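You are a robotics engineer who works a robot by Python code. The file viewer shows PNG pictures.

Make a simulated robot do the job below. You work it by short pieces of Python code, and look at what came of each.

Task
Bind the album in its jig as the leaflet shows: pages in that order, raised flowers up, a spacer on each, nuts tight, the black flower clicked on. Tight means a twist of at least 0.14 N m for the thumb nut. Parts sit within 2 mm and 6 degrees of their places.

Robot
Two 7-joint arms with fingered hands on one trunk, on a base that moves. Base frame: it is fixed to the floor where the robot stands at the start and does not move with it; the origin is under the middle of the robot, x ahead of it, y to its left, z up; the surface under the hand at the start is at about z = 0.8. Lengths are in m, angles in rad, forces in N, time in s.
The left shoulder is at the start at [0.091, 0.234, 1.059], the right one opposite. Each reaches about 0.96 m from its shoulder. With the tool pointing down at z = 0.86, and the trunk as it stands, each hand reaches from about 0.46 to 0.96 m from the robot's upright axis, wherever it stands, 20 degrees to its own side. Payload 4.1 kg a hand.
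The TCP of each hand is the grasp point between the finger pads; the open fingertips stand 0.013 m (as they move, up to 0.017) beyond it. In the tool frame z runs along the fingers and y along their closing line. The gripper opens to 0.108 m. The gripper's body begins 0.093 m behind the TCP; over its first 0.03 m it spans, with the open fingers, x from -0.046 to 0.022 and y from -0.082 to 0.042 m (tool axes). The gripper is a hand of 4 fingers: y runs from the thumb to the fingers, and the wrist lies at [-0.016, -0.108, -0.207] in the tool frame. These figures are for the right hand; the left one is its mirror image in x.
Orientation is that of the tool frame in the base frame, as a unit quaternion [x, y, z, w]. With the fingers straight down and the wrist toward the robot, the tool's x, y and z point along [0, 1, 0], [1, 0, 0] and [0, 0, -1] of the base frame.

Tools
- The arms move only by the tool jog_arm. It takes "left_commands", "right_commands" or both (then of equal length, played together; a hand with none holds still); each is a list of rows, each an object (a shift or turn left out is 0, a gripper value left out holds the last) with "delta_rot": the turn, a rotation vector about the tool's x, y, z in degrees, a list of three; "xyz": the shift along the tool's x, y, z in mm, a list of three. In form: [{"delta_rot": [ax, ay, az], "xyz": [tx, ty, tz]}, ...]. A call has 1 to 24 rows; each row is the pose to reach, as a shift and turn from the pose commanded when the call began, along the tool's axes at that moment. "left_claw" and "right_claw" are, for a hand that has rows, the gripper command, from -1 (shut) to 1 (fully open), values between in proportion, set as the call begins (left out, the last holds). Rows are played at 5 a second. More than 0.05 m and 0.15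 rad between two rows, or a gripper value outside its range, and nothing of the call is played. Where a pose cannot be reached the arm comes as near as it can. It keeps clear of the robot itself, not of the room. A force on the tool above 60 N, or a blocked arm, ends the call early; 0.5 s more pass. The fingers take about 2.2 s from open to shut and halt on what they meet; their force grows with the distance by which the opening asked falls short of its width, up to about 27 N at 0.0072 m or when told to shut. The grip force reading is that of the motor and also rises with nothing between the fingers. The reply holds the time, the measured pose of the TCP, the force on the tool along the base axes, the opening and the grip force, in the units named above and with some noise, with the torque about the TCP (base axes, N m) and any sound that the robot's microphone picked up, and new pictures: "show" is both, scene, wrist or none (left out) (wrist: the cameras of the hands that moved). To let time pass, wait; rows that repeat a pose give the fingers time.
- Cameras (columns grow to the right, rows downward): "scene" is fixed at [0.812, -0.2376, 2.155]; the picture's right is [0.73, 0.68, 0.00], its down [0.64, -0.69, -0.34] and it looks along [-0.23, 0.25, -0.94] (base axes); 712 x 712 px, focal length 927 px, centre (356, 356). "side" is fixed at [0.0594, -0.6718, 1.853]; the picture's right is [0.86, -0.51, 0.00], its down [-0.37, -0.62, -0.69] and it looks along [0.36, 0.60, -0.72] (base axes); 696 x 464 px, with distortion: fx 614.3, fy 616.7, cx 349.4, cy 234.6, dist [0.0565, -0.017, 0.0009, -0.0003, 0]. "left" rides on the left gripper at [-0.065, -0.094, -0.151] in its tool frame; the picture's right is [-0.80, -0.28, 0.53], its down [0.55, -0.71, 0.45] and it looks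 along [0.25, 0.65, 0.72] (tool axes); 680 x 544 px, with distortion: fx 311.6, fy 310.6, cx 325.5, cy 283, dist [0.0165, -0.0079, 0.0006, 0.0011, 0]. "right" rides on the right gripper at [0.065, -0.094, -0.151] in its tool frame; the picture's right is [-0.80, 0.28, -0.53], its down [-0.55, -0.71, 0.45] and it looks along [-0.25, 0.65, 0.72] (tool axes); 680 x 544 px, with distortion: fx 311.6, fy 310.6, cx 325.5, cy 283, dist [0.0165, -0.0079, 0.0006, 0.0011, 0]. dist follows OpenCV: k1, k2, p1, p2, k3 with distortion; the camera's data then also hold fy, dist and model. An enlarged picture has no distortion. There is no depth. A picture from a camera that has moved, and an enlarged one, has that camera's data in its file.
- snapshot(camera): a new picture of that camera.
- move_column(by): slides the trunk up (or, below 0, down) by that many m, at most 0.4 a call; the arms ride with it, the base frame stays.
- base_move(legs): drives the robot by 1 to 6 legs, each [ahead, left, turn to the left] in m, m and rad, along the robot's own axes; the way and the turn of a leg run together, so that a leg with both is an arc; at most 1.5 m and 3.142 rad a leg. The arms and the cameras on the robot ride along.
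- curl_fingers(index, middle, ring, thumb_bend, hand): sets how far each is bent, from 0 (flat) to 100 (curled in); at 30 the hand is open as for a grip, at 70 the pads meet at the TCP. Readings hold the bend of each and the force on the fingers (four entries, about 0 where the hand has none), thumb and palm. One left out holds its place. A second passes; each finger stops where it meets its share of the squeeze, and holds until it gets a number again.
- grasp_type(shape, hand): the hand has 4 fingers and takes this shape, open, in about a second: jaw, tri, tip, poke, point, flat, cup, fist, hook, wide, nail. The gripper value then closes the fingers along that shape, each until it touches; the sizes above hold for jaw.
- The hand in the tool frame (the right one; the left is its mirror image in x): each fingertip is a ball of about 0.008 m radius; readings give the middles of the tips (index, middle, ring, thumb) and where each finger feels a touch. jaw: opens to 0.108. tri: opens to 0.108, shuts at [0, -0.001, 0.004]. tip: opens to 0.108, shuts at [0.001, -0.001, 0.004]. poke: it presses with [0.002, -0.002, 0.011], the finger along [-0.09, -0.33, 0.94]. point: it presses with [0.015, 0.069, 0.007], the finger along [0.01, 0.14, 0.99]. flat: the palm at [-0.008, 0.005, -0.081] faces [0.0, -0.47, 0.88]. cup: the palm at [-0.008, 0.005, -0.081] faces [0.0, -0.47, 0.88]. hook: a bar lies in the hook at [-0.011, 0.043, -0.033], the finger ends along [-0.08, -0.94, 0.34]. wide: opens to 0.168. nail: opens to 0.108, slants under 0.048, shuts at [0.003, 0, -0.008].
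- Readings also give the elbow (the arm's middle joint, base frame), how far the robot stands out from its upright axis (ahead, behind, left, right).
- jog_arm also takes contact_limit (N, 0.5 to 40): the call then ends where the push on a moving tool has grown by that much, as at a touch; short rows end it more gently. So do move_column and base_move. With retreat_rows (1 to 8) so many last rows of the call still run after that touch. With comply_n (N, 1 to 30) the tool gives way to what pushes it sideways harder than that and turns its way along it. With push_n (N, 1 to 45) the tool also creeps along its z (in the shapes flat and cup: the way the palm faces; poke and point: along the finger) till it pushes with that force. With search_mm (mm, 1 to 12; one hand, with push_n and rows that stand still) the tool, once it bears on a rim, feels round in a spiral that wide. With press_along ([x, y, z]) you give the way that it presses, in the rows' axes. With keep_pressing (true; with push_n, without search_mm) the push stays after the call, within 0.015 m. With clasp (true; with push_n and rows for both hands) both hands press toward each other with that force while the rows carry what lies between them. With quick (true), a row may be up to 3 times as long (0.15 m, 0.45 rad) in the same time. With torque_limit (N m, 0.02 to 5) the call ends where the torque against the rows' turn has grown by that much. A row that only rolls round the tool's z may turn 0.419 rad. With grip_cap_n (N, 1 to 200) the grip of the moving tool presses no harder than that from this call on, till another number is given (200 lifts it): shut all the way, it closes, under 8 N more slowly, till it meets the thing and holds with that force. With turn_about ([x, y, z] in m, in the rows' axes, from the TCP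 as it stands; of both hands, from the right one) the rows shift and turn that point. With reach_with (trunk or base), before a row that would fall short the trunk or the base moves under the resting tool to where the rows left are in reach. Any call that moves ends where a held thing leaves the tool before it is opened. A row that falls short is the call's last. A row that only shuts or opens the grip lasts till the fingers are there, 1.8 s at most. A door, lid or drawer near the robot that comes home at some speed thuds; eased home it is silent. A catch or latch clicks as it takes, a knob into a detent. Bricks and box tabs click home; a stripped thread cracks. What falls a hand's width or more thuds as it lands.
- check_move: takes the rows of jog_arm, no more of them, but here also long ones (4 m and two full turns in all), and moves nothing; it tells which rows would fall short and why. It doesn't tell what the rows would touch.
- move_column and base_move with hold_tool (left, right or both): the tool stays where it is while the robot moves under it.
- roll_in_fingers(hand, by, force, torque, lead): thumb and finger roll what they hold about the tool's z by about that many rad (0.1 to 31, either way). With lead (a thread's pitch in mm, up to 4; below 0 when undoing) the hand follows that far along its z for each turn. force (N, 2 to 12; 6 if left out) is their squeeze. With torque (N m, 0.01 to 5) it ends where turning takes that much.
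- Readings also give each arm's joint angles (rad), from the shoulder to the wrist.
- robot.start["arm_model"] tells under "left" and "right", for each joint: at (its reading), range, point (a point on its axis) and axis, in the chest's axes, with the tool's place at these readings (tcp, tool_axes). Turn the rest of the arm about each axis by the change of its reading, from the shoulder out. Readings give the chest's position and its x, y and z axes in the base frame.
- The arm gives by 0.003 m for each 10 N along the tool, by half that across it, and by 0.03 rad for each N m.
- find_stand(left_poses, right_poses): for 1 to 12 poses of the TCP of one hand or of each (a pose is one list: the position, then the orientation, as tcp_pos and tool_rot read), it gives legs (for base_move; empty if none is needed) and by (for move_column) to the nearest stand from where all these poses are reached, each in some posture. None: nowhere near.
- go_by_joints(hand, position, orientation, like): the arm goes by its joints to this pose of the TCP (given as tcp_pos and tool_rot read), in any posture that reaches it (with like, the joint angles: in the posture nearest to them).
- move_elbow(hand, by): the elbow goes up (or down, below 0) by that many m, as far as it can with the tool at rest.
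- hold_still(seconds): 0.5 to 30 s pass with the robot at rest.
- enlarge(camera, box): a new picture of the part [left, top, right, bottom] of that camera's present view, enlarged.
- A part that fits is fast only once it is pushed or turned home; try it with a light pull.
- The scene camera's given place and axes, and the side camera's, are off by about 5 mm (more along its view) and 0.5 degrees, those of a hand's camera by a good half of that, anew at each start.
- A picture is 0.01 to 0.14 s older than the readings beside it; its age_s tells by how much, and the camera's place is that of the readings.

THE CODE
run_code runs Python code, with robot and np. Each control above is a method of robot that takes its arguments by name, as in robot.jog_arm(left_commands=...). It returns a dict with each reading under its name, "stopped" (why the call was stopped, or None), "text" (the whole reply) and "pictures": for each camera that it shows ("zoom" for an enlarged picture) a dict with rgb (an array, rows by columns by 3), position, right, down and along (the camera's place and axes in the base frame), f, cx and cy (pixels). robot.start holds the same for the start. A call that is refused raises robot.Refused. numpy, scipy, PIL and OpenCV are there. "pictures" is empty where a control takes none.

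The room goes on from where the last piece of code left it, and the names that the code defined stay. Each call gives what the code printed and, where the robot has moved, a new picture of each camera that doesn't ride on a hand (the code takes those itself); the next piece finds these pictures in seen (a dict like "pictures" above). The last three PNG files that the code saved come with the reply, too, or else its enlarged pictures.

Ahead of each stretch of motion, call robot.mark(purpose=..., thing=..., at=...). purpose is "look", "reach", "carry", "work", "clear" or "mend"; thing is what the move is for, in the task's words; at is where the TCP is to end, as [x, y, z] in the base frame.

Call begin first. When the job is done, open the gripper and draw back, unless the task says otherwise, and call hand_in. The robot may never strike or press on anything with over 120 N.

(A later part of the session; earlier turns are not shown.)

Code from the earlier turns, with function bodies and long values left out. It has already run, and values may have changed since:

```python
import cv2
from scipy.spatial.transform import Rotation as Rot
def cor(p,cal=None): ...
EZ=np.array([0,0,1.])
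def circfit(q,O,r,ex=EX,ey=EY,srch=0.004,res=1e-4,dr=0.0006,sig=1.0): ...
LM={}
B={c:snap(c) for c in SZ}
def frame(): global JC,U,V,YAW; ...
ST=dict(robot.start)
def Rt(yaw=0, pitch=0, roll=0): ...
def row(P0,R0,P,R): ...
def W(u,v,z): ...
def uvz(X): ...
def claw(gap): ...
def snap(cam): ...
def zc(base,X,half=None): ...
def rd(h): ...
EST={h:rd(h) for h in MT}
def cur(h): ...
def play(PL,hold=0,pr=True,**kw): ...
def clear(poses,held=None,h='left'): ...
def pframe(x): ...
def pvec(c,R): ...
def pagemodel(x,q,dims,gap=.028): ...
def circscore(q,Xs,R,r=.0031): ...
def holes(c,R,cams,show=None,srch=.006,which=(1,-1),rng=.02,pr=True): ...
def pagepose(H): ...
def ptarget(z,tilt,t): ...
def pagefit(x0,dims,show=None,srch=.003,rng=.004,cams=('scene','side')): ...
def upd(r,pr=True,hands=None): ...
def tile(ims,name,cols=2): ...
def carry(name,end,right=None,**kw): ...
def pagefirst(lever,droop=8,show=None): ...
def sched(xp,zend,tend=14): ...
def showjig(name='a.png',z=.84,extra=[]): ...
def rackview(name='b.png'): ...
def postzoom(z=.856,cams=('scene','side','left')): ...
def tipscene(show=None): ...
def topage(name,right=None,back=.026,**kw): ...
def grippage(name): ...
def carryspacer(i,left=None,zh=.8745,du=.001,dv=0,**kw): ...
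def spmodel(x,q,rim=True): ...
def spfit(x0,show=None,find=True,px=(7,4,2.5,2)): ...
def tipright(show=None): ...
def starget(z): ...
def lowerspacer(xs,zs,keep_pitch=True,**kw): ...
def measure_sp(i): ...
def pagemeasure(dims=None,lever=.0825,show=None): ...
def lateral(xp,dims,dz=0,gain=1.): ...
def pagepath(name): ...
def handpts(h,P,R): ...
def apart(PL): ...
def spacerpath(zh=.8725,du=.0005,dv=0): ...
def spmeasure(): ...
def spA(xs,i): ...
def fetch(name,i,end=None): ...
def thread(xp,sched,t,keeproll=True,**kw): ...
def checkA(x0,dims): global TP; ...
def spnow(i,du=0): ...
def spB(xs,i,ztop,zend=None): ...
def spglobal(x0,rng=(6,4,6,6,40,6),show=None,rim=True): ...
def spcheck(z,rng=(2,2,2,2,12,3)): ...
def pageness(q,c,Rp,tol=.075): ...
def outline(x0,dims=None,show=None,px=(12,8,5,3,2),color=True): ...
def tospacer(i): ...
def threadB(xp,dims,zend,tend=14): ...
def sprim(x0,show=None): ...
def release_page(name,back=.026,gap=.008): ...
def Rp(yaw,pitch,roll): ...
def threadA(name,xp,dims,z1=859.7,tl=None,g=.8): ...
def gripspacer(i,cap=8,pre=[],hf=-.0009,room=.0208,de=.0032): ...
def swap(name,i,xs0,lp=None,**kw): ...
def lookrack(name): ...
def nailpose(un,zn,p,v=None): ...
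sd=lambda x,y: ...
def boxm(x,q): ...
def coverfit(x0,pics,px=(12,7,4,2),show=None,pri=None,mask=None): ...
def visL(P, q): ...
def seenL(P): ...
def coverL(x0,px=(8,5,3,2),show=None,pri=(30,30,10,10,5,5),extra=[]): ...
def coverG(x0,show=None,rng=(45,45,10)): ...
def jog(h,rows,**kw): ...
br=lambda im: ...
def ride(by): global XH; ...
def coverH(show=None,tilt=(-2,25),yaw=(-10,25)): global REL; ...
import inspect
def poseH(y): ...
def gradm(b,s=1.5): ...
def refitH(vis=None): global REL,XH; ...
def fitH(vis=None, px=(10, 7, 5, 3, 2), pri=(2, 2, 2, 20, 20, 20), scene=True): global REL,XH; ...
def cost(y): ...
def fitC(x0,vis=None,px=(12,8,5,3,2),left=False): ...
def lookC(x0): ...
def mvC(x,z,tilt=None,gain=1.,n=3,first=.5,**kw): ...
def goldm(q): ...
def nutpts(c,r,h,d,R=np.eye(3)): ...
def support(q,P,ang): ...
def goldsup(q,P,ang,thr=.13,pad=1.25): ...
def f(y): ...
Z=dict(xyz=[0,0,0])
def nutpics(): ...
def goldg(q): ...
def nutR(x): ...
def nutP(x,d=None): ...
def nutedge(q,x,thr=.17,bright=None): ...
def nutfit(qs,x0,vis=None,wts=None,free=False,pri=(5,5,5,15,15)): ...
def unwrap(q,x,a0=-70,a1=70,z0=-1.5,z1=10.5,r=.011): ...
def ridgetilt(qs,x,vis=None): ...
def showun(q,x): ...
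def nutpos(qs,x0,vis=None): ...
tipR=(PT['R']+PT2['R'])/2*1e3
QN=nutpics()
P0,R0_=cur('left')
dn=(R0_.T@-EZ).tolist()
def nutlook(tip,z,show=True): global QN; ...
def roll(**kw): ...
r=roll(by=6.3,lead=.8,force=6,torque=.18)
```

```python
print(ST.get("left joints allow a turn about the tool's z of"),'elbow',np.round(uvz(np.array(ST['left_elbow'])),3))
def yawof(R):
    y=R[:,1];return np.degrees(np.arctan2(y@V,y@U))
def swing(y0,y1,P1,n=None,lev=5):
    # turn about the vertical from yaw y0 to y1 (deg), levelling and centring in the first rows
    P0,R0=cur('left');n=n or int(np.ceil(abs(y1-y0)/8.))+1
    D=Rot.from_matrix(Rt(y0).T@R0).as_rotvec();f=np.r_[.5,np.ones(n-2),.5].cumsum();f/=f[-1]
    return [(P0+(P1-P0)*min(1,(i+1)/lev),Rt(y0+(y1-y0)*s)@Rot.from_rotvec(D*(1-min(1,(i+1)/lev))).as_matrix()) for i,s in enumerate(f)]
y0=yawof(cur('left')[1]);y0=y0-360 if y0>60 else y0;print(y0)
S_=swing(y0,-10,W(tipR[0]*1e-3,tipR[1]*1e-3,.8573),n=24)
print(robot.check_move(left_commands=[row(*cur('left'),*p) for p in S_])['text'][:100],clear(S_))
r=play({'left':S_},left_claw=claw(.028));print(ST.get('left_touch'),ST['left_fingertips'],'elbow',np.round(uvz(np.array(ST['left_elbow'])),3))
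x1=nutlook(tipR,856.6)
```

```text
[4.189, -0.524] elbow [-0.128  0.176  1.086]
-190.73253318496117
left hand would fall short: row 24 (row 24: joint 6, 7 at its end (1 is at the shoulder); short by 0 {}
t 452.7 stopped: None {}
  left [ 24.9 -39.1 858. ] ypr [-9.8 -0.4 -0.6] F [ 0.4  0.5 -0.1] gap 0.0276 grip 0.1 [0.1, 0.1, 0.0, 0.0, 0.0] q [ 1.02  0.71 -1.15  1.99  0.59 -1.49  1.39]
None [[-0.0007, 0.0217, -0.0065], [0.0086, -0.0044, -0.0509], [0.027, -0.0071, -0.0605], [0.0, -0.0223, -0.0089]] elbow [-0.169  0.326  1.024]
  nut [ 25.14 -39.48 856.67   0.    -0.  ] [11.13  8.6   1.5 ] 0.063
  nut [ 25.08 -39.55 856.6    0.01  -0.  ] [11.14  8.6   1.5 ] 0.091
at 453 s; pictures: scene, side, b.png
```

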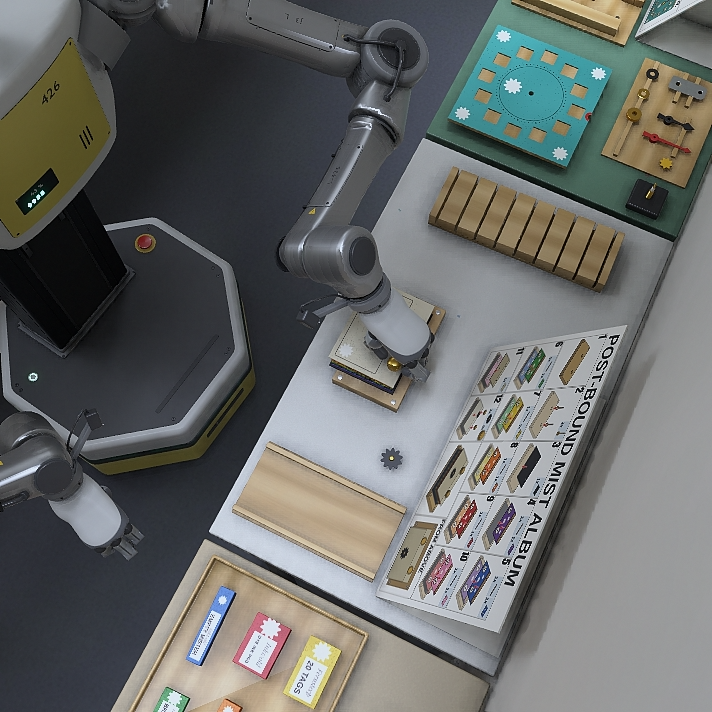

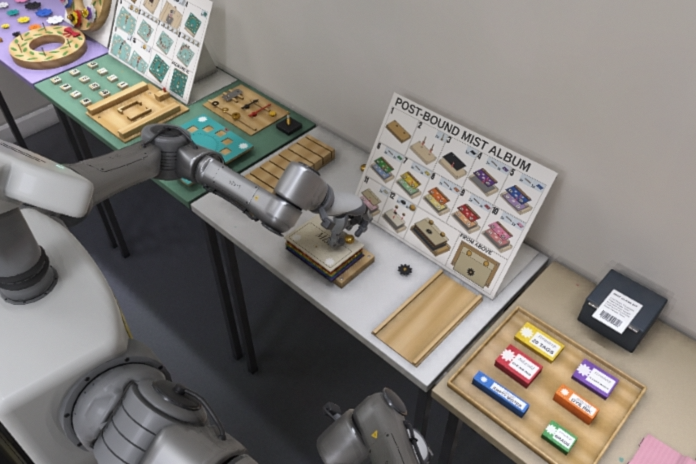

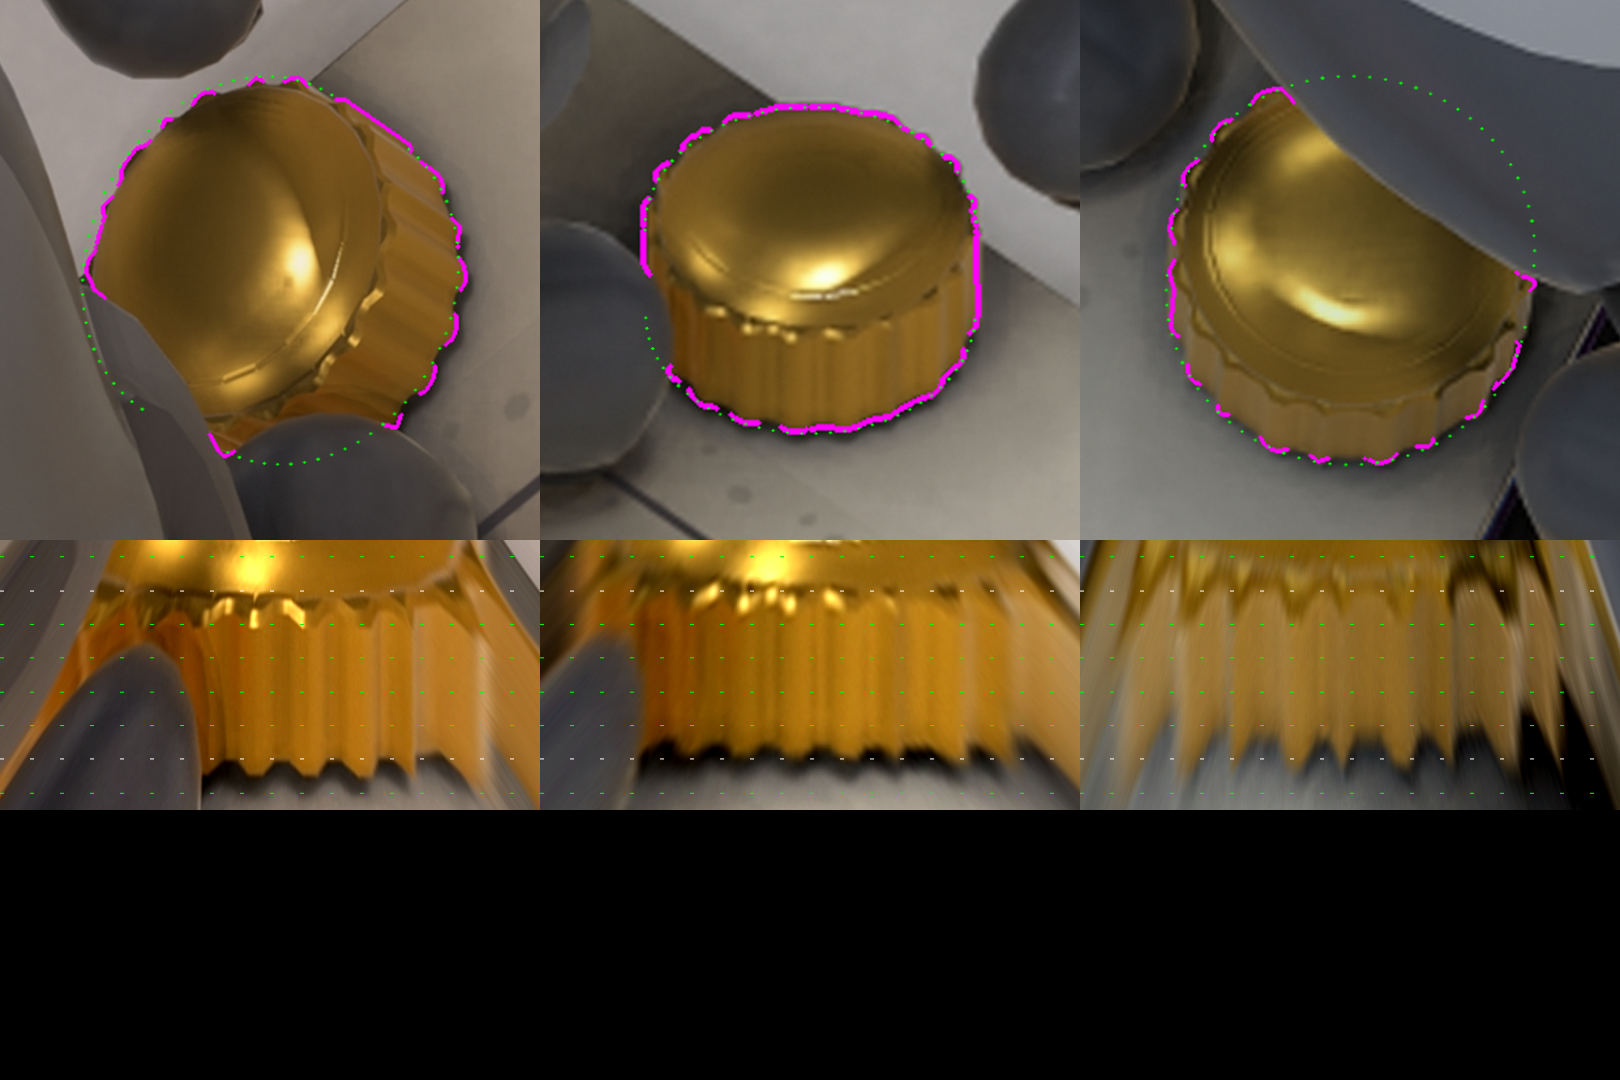

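```python
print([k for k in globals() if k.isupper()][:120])
try:print({k:np.round(uvz(v)*1e3,2) for k,v in LM.items()})
except Exception as e:print(e)
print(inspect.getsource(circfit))
X=W(.025,.04,.8625);q=cor(zc(B['scene'],X));Y,r_,e,v=circfit(q,X,.00148,srch=.003,dr=.0003,res=5e-5,sig=2.);print('tip L',np.round(uvz(Y)*1e3,2))
showjig('a.png',extra=[])
```

```text
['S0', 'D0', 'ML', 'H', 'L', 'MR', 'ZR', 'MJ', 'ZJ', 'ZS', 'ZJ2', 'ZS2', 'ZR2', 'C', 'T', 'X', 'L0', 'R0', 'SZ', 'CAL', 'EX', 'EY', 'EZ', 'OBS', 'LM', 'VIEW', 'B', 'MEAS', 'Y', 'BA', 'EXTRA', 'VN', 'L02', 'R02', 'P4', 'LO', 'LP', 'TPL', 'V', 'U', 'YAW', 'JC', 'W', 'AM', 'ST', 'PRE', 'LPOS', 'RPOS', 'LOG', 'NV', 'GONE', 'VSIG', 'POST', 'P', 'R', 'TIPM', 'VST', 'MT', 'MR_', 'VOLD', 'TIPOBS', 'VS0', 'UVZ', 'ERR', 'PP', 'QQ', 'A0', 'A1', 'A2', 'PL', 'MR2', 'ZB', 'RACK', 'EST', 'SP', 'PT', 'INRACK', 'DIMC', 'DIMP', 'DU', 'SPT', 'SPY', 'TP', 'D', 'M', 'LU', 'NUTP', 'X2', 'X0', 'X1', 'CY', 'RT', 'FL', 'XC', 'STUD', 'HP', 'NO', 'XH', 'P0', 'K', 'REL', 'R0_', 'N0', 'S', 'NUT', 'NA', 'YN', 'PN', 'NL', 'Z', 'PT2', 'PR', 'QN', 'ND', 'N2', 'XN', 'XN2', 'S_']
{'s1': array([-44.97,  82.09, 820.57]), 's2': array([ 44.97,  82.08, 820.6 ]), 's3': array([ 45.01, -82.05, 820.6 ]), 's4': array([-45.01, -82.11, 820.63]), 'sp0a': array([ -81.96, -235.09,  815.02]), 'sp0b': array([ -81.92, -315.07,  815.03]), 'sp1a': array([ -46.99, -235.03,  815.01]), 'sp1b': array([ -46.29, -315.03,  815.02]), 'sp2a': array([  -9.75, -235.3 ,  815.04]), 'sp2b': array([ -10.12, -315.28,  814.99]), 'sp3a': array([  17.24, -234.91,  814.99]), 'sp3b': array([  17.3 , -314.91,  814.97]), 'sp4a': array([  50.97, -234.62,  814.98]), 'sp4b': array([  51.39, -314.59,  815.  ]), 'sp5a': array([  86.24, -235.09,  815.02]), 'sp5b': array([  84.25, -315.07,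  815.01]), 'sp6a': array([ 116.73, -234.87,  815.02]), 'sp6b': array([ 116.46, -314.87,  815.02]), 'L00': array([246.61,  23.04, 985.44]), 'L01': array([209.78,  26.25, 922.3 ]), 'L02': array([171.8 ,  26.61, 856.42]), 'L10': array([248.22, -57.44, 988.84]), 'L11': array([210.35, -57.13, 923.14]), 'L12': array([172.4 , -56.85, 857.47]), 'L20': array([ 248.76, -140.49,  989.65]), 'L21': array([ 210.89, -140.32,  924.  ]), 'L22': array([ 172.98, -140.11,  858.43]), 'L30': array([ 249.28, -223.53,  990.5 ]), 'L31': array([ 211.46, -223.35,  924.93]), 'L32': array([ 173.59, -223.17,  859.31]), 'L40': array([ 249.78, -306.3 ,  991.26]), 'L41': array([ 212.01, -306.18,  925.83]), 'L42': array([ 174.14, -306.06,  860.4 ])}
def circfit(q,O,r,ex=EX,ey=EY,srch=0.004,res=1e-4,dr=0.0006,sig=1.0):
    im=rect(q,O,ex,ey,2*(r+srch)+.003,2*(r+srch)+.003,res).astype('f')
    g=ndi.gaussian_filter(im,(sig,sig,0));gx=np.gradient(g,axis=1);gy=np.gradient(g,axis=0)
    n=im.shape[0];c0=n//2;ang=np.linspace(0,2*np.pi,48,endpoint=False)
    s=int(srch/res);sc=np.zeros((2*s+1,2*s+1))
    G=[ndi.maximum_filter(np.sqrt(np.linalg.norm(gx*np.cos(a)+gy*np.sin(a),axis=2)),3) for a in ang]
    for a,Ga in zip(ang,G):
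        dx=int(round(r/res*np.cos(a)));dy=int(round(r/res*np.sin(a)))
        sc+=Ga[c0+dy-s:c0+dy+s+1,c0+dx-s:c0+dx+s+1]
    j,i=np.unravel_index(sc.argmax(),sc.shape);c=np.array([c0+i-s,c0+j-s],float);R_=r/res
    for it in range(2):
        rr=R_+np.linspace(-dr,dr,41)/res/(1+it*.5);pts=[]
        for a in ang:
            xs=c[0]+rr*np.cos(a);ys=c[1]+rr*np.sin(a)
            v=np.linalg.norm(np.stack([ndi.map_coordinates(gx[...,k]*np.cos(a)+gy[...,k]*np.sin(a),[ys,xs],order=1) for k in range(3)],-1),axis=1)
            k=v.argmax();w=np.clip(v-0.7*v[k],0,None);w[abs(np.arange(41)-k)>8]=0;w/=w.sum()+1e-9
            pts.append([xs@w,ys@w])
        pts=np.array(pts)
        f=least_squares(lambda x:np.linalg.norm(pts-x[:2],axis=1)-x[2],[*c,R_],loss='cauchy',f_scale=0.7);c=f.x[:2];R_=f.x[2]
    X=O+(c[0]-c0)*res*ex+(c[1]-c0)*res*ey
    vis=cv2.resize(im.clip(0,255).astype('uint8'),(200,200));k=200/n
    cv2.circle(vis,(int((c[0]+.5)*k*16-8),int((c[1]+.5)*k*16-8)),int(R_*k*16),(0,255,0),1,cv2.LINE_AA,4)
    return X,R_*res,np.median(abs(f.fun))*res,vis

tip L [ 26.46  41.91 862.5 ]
at 453 s; pictures: a.png
```

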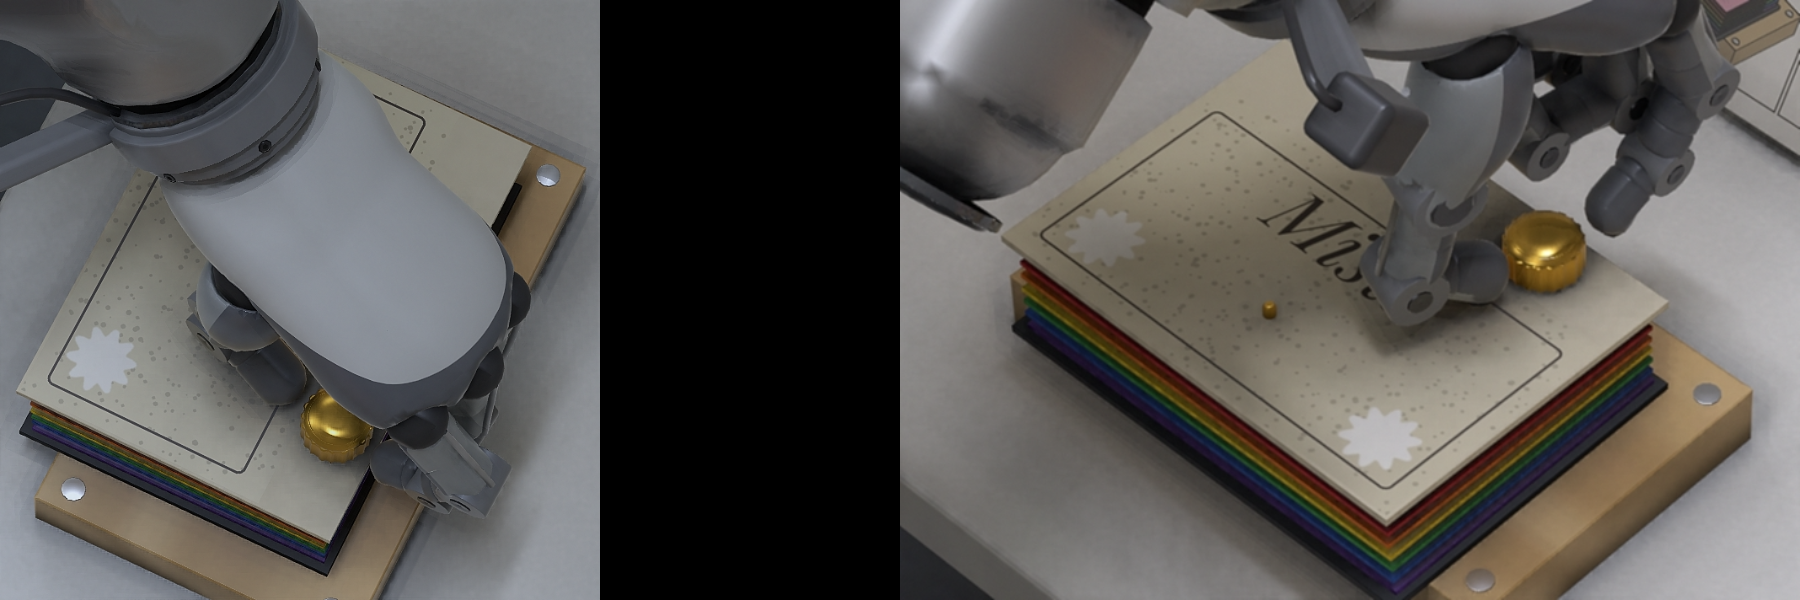

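```python
B['scene']=snap('scene')
for k in('s2','s4'):
    q=cor(zc(B['scene'],LM[k]));Y_,r_,e,v=circfit(q,LM[k],.0035,srch=.002,dr=.0006);print(k,np.round(uvz(Y_)*1e3,2),np.round(uvz(LM[k])*1e3,2),round(r_*2e3,2))
print(ST['t'],np.round(uvz(rd('left')[0])*1e3,1),ST['left_finger_gap'],ST['left_joint angles'])
S_=swing(-10,-190,cur('left')[0],n=24)
print(robot.check_move(left_commands=[row(*cur('left'),*p) for p in S_])['text'][:300],clear(S_))
```

```text
s2 [ 44.89  81.94 820.6 ] [ 44.97  82.08 820.6 ] 7.44
s4 [-44.99 -82.09 820.63] [-45.01 -82.11 820.63] 7.39
452.7 [ 24.9 -39.1 858. ] 0.0276 [1.025, 0.712, -1.147, 1.991, 0.586, -1.491, 1.391]
left hand would fall short: row 24 (row 24: joint 3, 5, 7 at its end (1 is at the shoulder); short by 0.001 m and 0.681 rad; another posture of the arm reaches the last pose; with reach_with the robot looks for a place from which the rows are in reach)
left fingertips at the last pose, as now bent ( {}
at 453 s; pictures: scene, side, 2033_zoom.png, 2034_zoom.png
```

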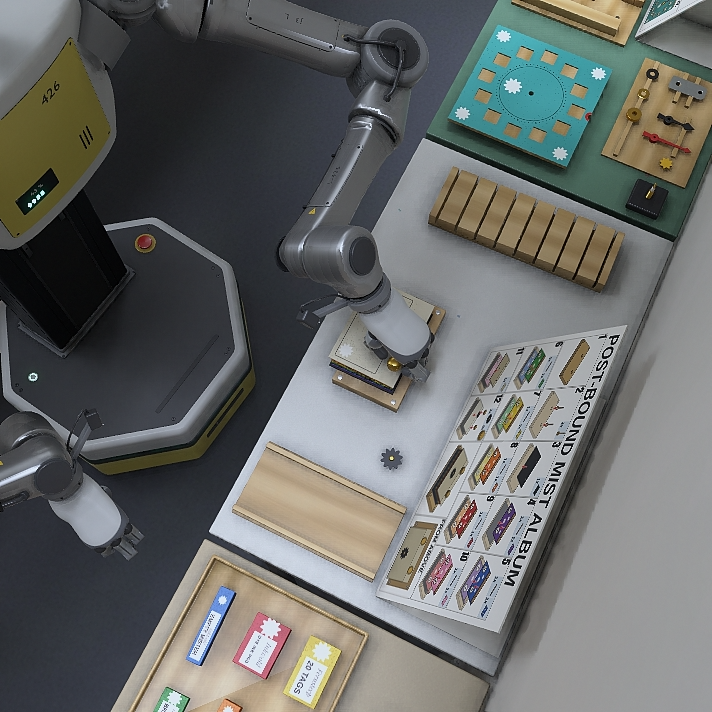

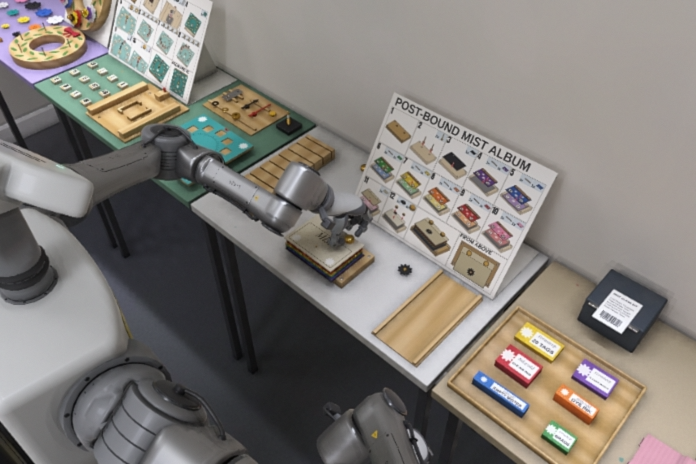

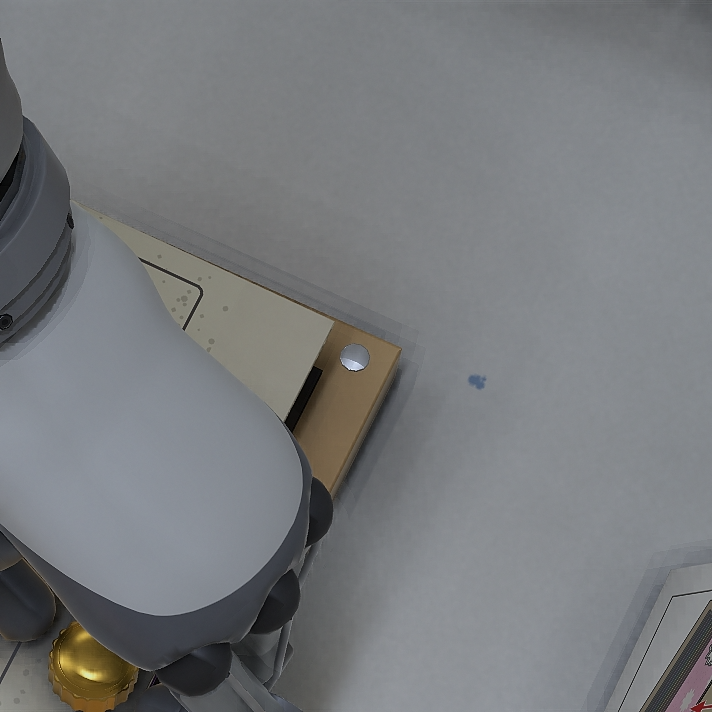

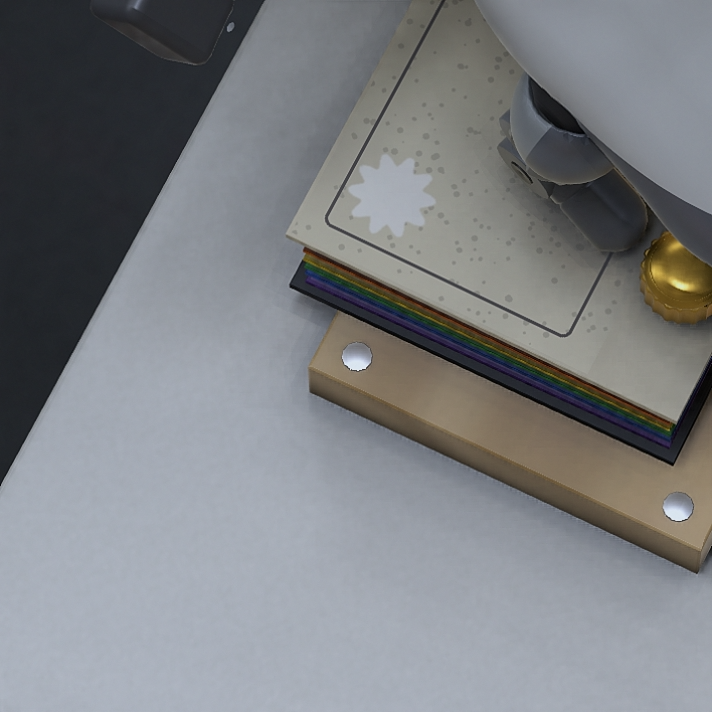

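```python
robot.mark(purpose='work',thing='thumb nut',at=[float(x) for x in W(.0255,-.0396,.8563)])
r=roll(by=12.5,lead=1.0,force=8,torque=.19);print(r['text'][:200]);print({k:v for k,v in r.items() if not k.startswith(('left_','right_','pictures','text'))})
B['left']=snap('left');Pt=rd('left')[0]
tile([B['left']['rgb'],zc(B['left'],Pt+.002*EZ,45)['rgb']],'a.png',2)
```

```text
t 500.5 stopped: None {'left_mean force': [-0.27, -0.55, -0.01], 'fingers rolled': 12.497, 'strokes': 5}
  left [ 26.7 -39.4 864.1] ypr [173.9   0.3   0.2] F [ 0.1 -0.1  0.4] gap 0.0478 grip 0.0 [0.0, 0.0, 0.0, 0.0, 0.1] q [ 1.36  0.37 -1.08  0.99  1.87 -2.01 -2.14]
['fingers rolled: 12.497', 'strokes: 5'] [0.0009, 0.031, -0.0076] [0.0025, -0.0319, -0.0089] None [0.0, 0.0, 0.02]
t: 500.5
left_tcp_pos: [0.547, 0.1447, 0.8644]
left_tool_rot: [0.767, -0.642, 0.0, 0.003]
left_contact_force: [0.1, -0.1, 0.4]
left_mean force: [-0.27, -0.55, -0.01]
left_moment: [0.0, 0.0, 0.02]
left
{'stopped': None, 't': 500.5, 'trunk travel left (down, up)': [-0.653, 0.287], 'robot x, y, heading': [-0.0805, -0.0251, 0.148], 'stands out': [0.822, 0.289, 0.331, 0.673], 'chest position': [-0.0801, -0.0268, 1.1434], 'chest axes': [[0.9893, 0.146, -0.0041], [-0.146, 0.9893, 0.0015], [0.0043, -0.0009, 1.0]], 'fingers rolled': 12.497, 'strokes': 5}
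at 501 s; pictures: scene, side, a.png
```

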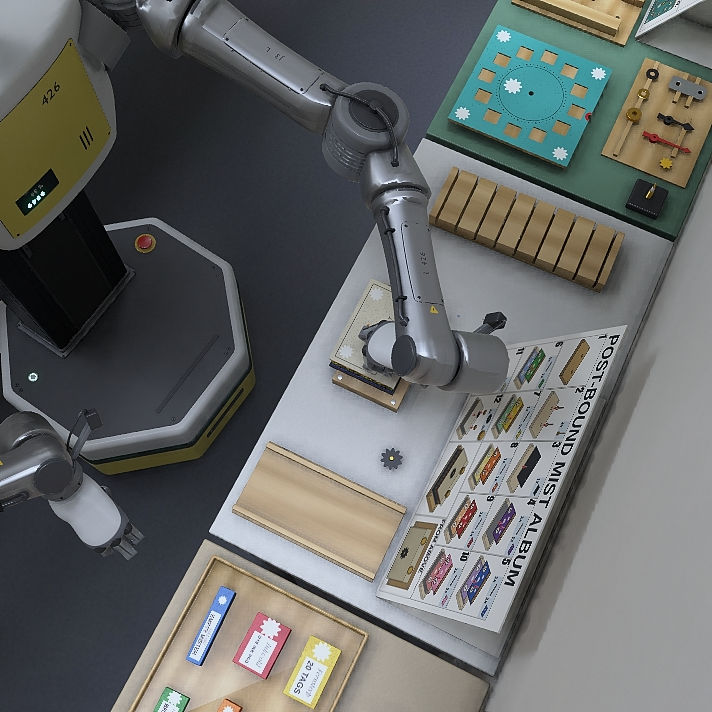

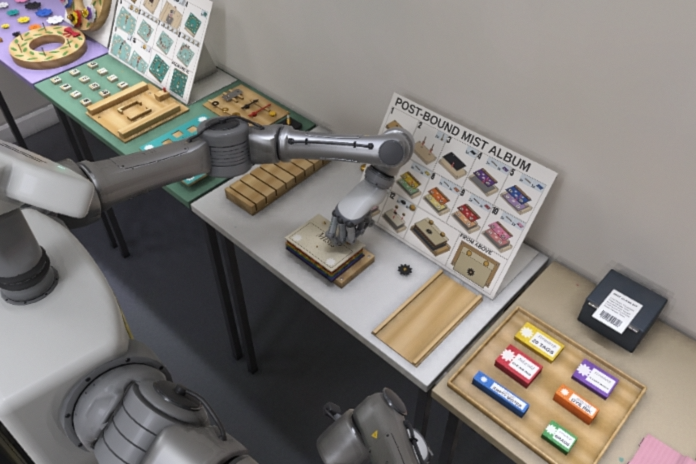

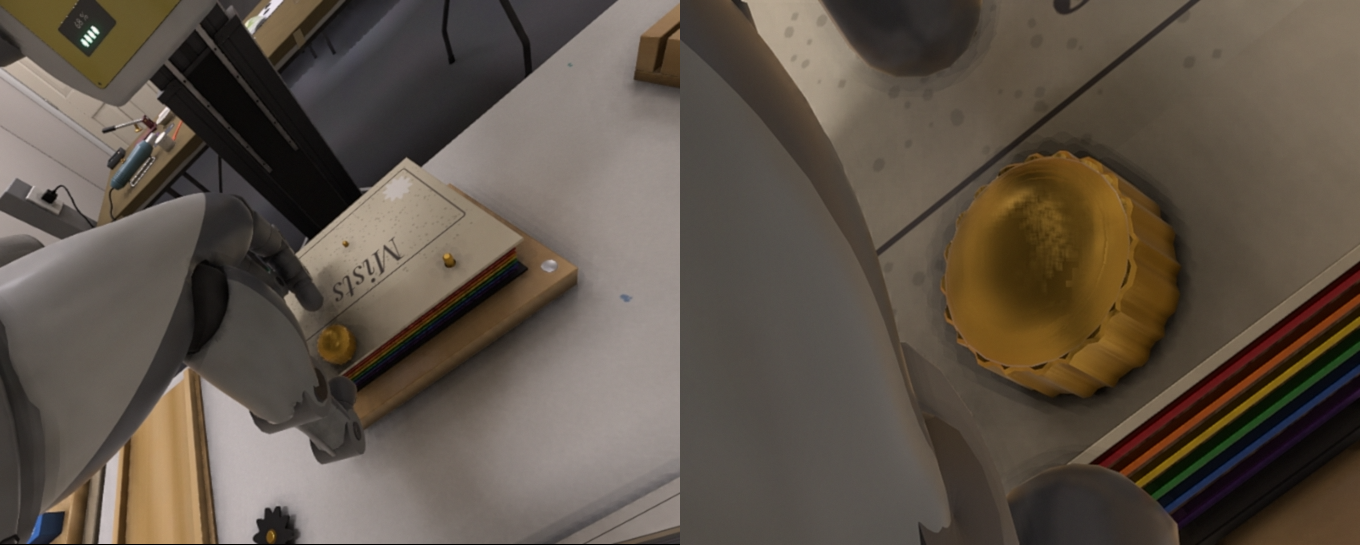

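```python
print(r['text'])
robot.mark(purpose='mend',thing='thumb nut',at=[float(x) for x in W(.0255,-.0396,.857)])
y0=yawof(cur('left')[1]);y0=y0-360 if y0>60 else y0;print(y0)
S_=swing(y0,-12,W(.0256,-.0397,.857),n=24,lev=20)
print(robot.check_move(left_commands=[row(*cur('left'),*p) for p in S_])['text'][:100],clear(S_))
r=play({'left':S_},left_claw=claw(.028));print(ST.get('left_touch'),ST['left_fingertips'],'elbow',np.round(uvz(np.array(ST['left_elbow'])),3))
x1=nutlook(tipR,856.2)
```

```text
t: 500.5
left_tcp_pos: [0.547, 0.1447, 0.8644]
left_tool_rot: [0.767, -0.642, 0.0, 0.003]
left_contact_force: [0.1, -0.1, 0.4]
left_mean force: [-0.27, -0.55, -0.01]
left_moment: [0.0, 0.0, 0.02]
left_finger_gap: 0.0478
left_finger_force: 0.0
left_shape: nail
left_bend: [59.0, 93.0, 95.0, 30.0]
left_finger forces: [0.0, 0.0, 0.0, 0.0, 0.1, 0.1]
left_fingertips: [[0.0009, 0.031, -0.0076], [0.0086, -0.0044, -0.0509], [0.027, -0.0071, -0.0605], [0.0025, -0.0319, -0.0089]]
left_joint angles: [1.365, 0.374, -1.079, 0.993, 1.866, -2.007, -2.143]
left_elbow: [0.3435, 0.2969, 1.0995]
right_tcp_pos: [0.3879, -0.3017, 0.7405]
right_tool_rot: [0.758, 0.652, 0.0, 0.002]
right_contact_force: [-0.2, 0.0, 0.8]
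right_mean force: [-0.08, -0.09, 0.09]
right_moment: [0.0, -0.01, 0.03]
right_finger_gap: 0.0245
right_finger_force: 0.1
right_shape: tri
right_bend: [61.0, 61.0, 95.0, 61.0]
right_finger forces: [0.0, 0.0, 0.0, 0.0, 0.0, 0.0]
right_fingertips: [[0.01, 0.0182, 0.0044], [-0.0094, 0.0194, 0.0047], [-0.0279, -0.0076, -0.0595], [-0.0009, -0.0201, 0.0024]]
right_joint angles: [0.641, 1.422, -1.145, 2.344, -2.702, 1.227, -1.485]
right_elbow: [0.2084, -0.5862, 1.109]
trunk travel left (down, up): [-0.653, 0.287]
robot x, y, heading: [-0.0805, -0.0251, 0.148]
stands out: [0.822, 0.289, 0.331, 0.673]
chest position: [-0.0801, -0.0268, 1.1434]
chest axes: [[0.9893, 0.146, -0.0041], [-0.146, 0.9893, 0.0015], [0.0043, -0.0009, 1.0]]
fingers rolled: 12.497
strokes: 5
-186.1057095831695
every row is in reach
left fingertips at the last pose, as now bent (base frame): [[0.577, 0.146, 0. {}
t 505.8 stopped: None {}
  left [ 25.5 -40.2 856.9] ypr [-11.9  -0.2  -0.3] F [-0.2  0.2 -0.5] gap 0.0271 grip 0.1 [0.0, 0.0, 0.0, 0.1, 0.1] q [ 0.99  0.7  -1.11  1.98  0.57 -1.48  1.32]
None [[-0.002, 0.0217, -0.0069], [0.0086, -0.0044, -0.0509], [0.027, -0.0075, -0.0593], [-0.0003, -0.0222, -0.0086]] elbow [-0.176  0.323  1.014]
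  nut [ 25.58 -40.04 855.4    0.01  -0.  ] [11.02  8.6   1.5 ] 0.071
  nut [ 25.54 -40.14 855.41   0.01  -0.  ] [11.   8.6  1.5] 0.126
at 506 s; pictures: scene, side, b.png
```

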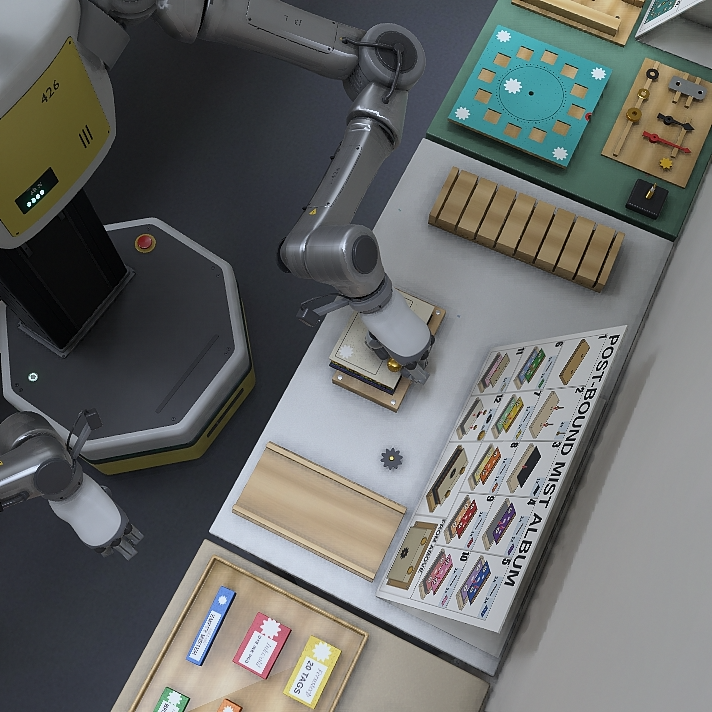

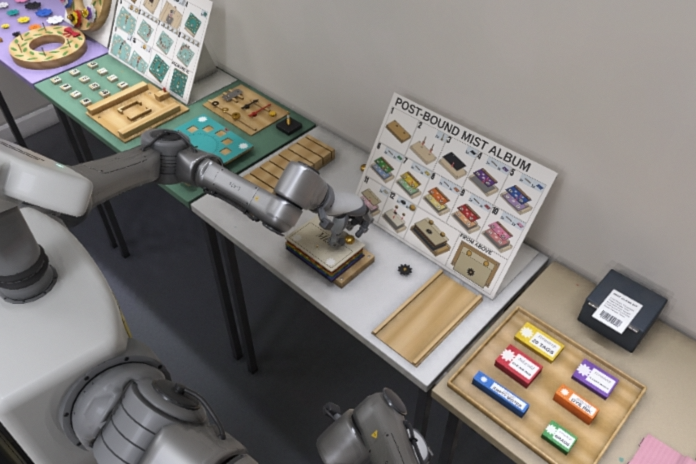

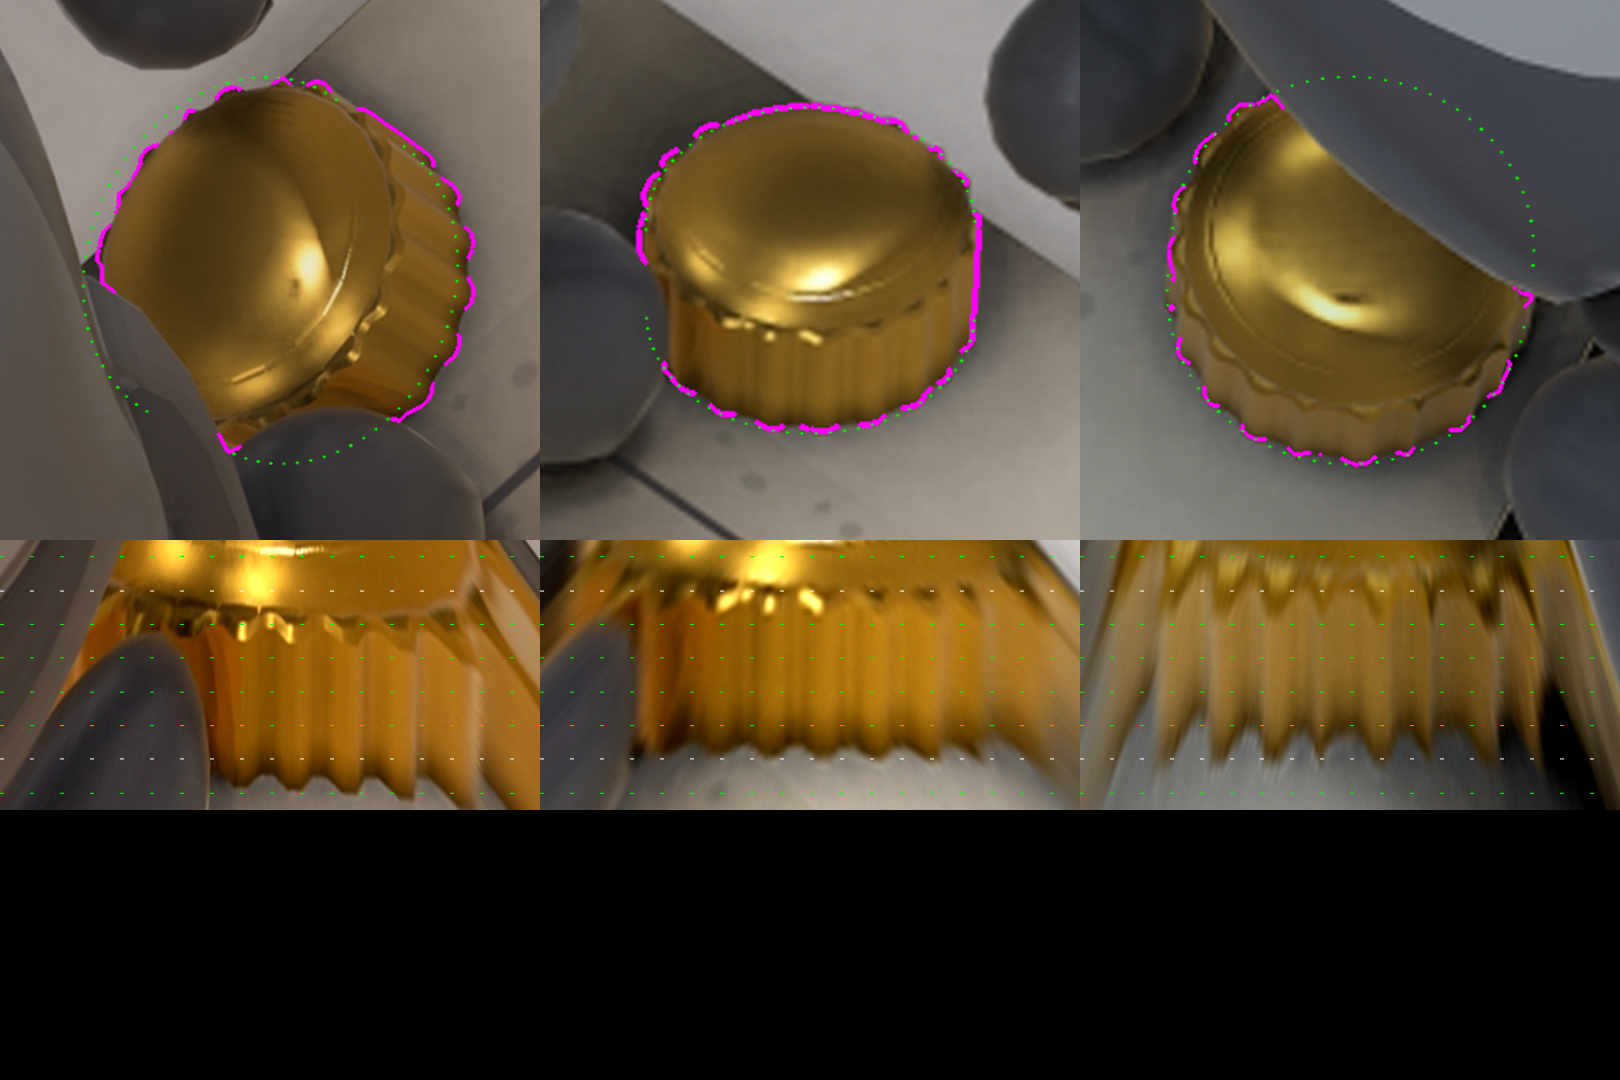

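```python
robot.mark(purpose='work',thing='thumb nut',at=[float(x) for x in W(.0256,-.0398,.856)])
r=jog('left',[Z]*2,push_n=2)
r=jog('left',[Z]*4,push_n=2,left_claw=-1,grip_cap_n=16);print(ST['left_moment'])
x1=nutlook(tipR,855.4)
```

```text
t 506.5 stopped: None {'left_mean force': [0.1, 0.09, 0.18]}
  left [ 24.7 -41.  854.6] ypr [-12.3  -0.   -0.3] F [-0.  -0.7  0.7] gap 0.0271 grip 0.1 [0.0, 0.0, 0.0, 0.0, 0.2] q [ 0.99  0.7  -1.11  1.98  0.56 -1.48  1.32]
  tips [-0.002, 0.0217, -0.0069] [-0.0003, -0.0222, -0.0086] None
t 508.9 stopped: None {'left_mean force': [-1.19, 0.35, 1.9]}
  left [ 27.  -40.4 855.4] ypr [-12.3  -0.   -0.3] F [-1.   1.3  1. ] gap 0.0163 grip 16.2 [14.2, 0.0, 0.0, 0.0, 15.5] q [ 0.99  0.7  -1.12  1.98  0.56 -1.48  1.32]
  tips [-0.0023, 0.0147, -0.0079] [-0.0012, -0.0159, -0.0091] [[-0.0022, 0.0104, -0.008], None, None, [0.0002, -0.0116, -0.0077]]
[0.0, 0.05, 0.05]
  nut [ 25.69 -40.42 855.19   0.01  -0.  ] [11.03  8.6   1.5 ] 0.093
  nut [ 25.79 -40.89 855.74   0.     0.01] [10.88  8.6   1.5 ] 0.191
at 509 s; pictures: scene, side, b.png
```

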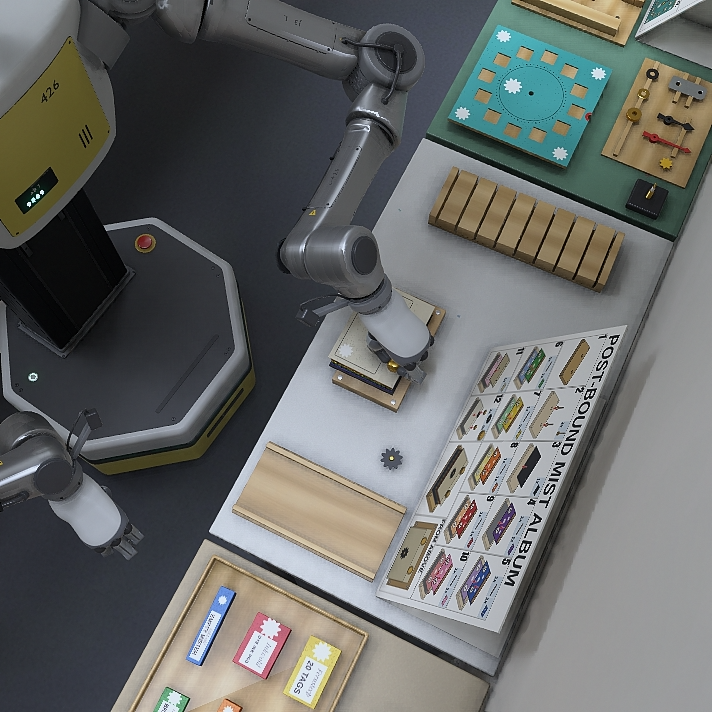

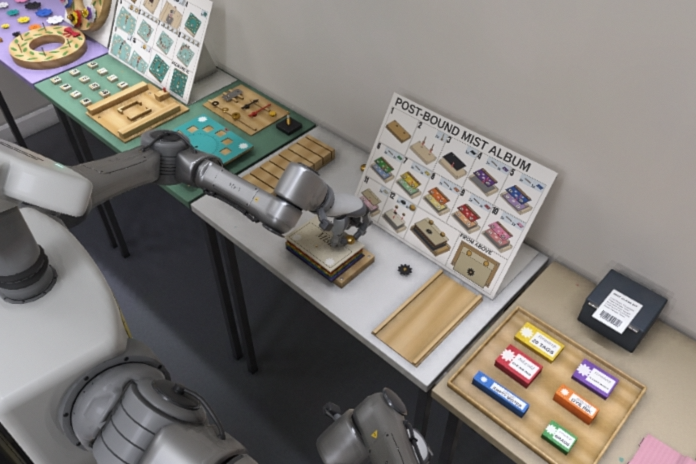

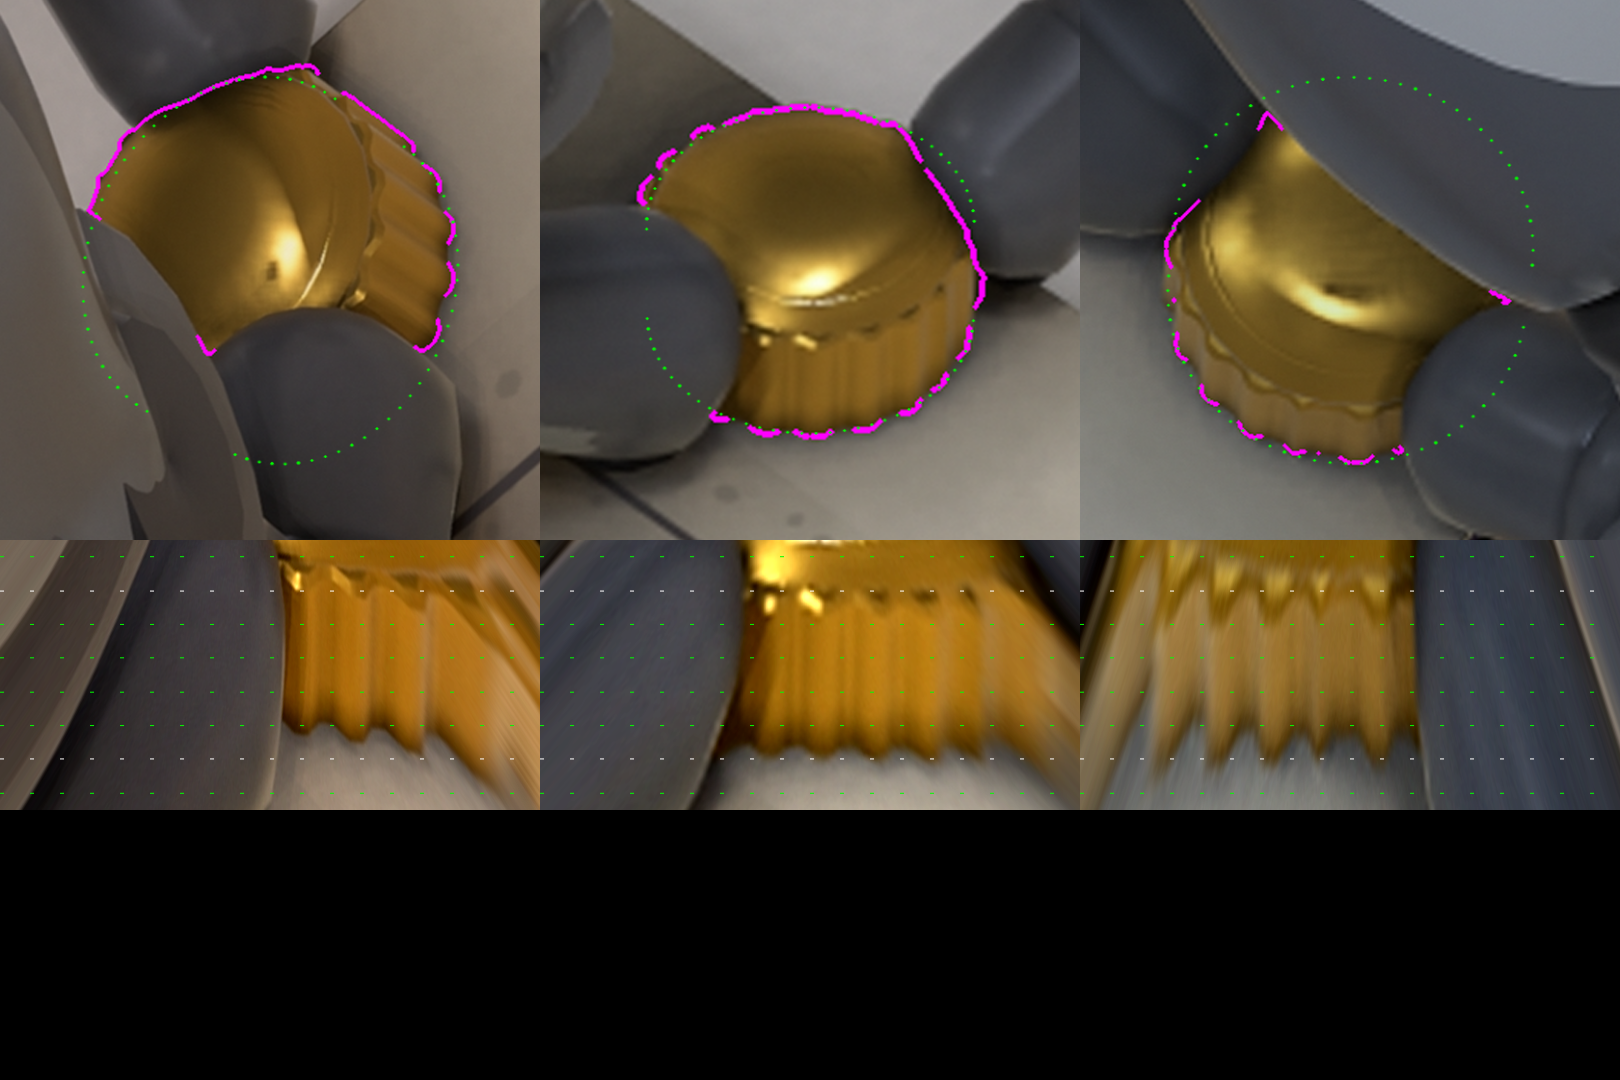

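```python
def twist(total,step,lim,**kw):
    n=int(round(abs(total)/step));rows=[dict(delta_rot=[0,0,np.sign(total)*step*(i+1)]) for i in range(n)]
    r=jog('left',rows,torque_limit=lim,**kw);print('  moment',ST['left_moment'],r.get('heard'));return r
UN0=showun(QN[1],np.r_[x1[:3],0,0]),showun(QN[2],np.r_[x1[:3],0,0])
r=twist(48,2.,.17)
x1=nutlook(tipR,855.3)
tile(list(UN0)+[showun(QN[1],np.r_[x1[:3],0,0]),showun(QN[2],np.r_[x1[:3],0,0])],'a.png',2)
```

```text
t 514.6 stopped: None {}
  left [ 27.1 -39.9 855.4] ypr [-59.9   0.2  -0.1] F [-0.8  0.4  1.6] gap 0.0161 grip 15.8 [13.7, 0.0, 0.1, 0.1, 14.8] q [ 1.07  0.86 -1.15  1.92  1.07 -0.94  0.4 ]
  tips [-0.0023, 0.0147, -0.0079] [-0.0012, -0.0159, -0.0091] [[-0.0022, 0.0108, -0.0076], None, None, [-0.0001, -0.0095, -0.0064]]
  moment [0.02, 0.02, 0.04] None
Traceback (most recent call last):
  File "code207", line 5, in nutlook
    QN=nutpics();xh=np.array([tip[0],tip[1],z,0,0]);vis=[];x1=nutpos(QN[1:],xh);x2=nutpos(QN,xh,vis)
                                                              ~~~~~~^^^^^^^^^^^
  File "code205", line 3, in nutpos
    return nutfit(qs,x0,vis,pri=(5,5,5,.05,.05))
  File "code202", line 23, in nutfit
    E=[nutedge(q,x) for q in qs]
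       ~~~~~~~^^^^^
  File "code202", line 13, in nutedge
    cs=max(cv2.findContours(m.astype('uint8'),cv2.RETR_EXTERNAL,cv2.CHAIN_APPROX_NONE)[0],key=len)[:,0].astype(float)
       ~~~^^^^^^^^^^^^^^^^^^^^^^^^^^^^^^^^^^^^^^^^^^^^^^^^^^^^^^^^^^^^^^^^^^^^^^^^^^^^^^^^^^^^^^^^
ValueError: max() iterable argument is empty
at 515 s; pictures: scene, side, 2063_zoom.png, 2064_zoom.png, 2065_zoom.png
```

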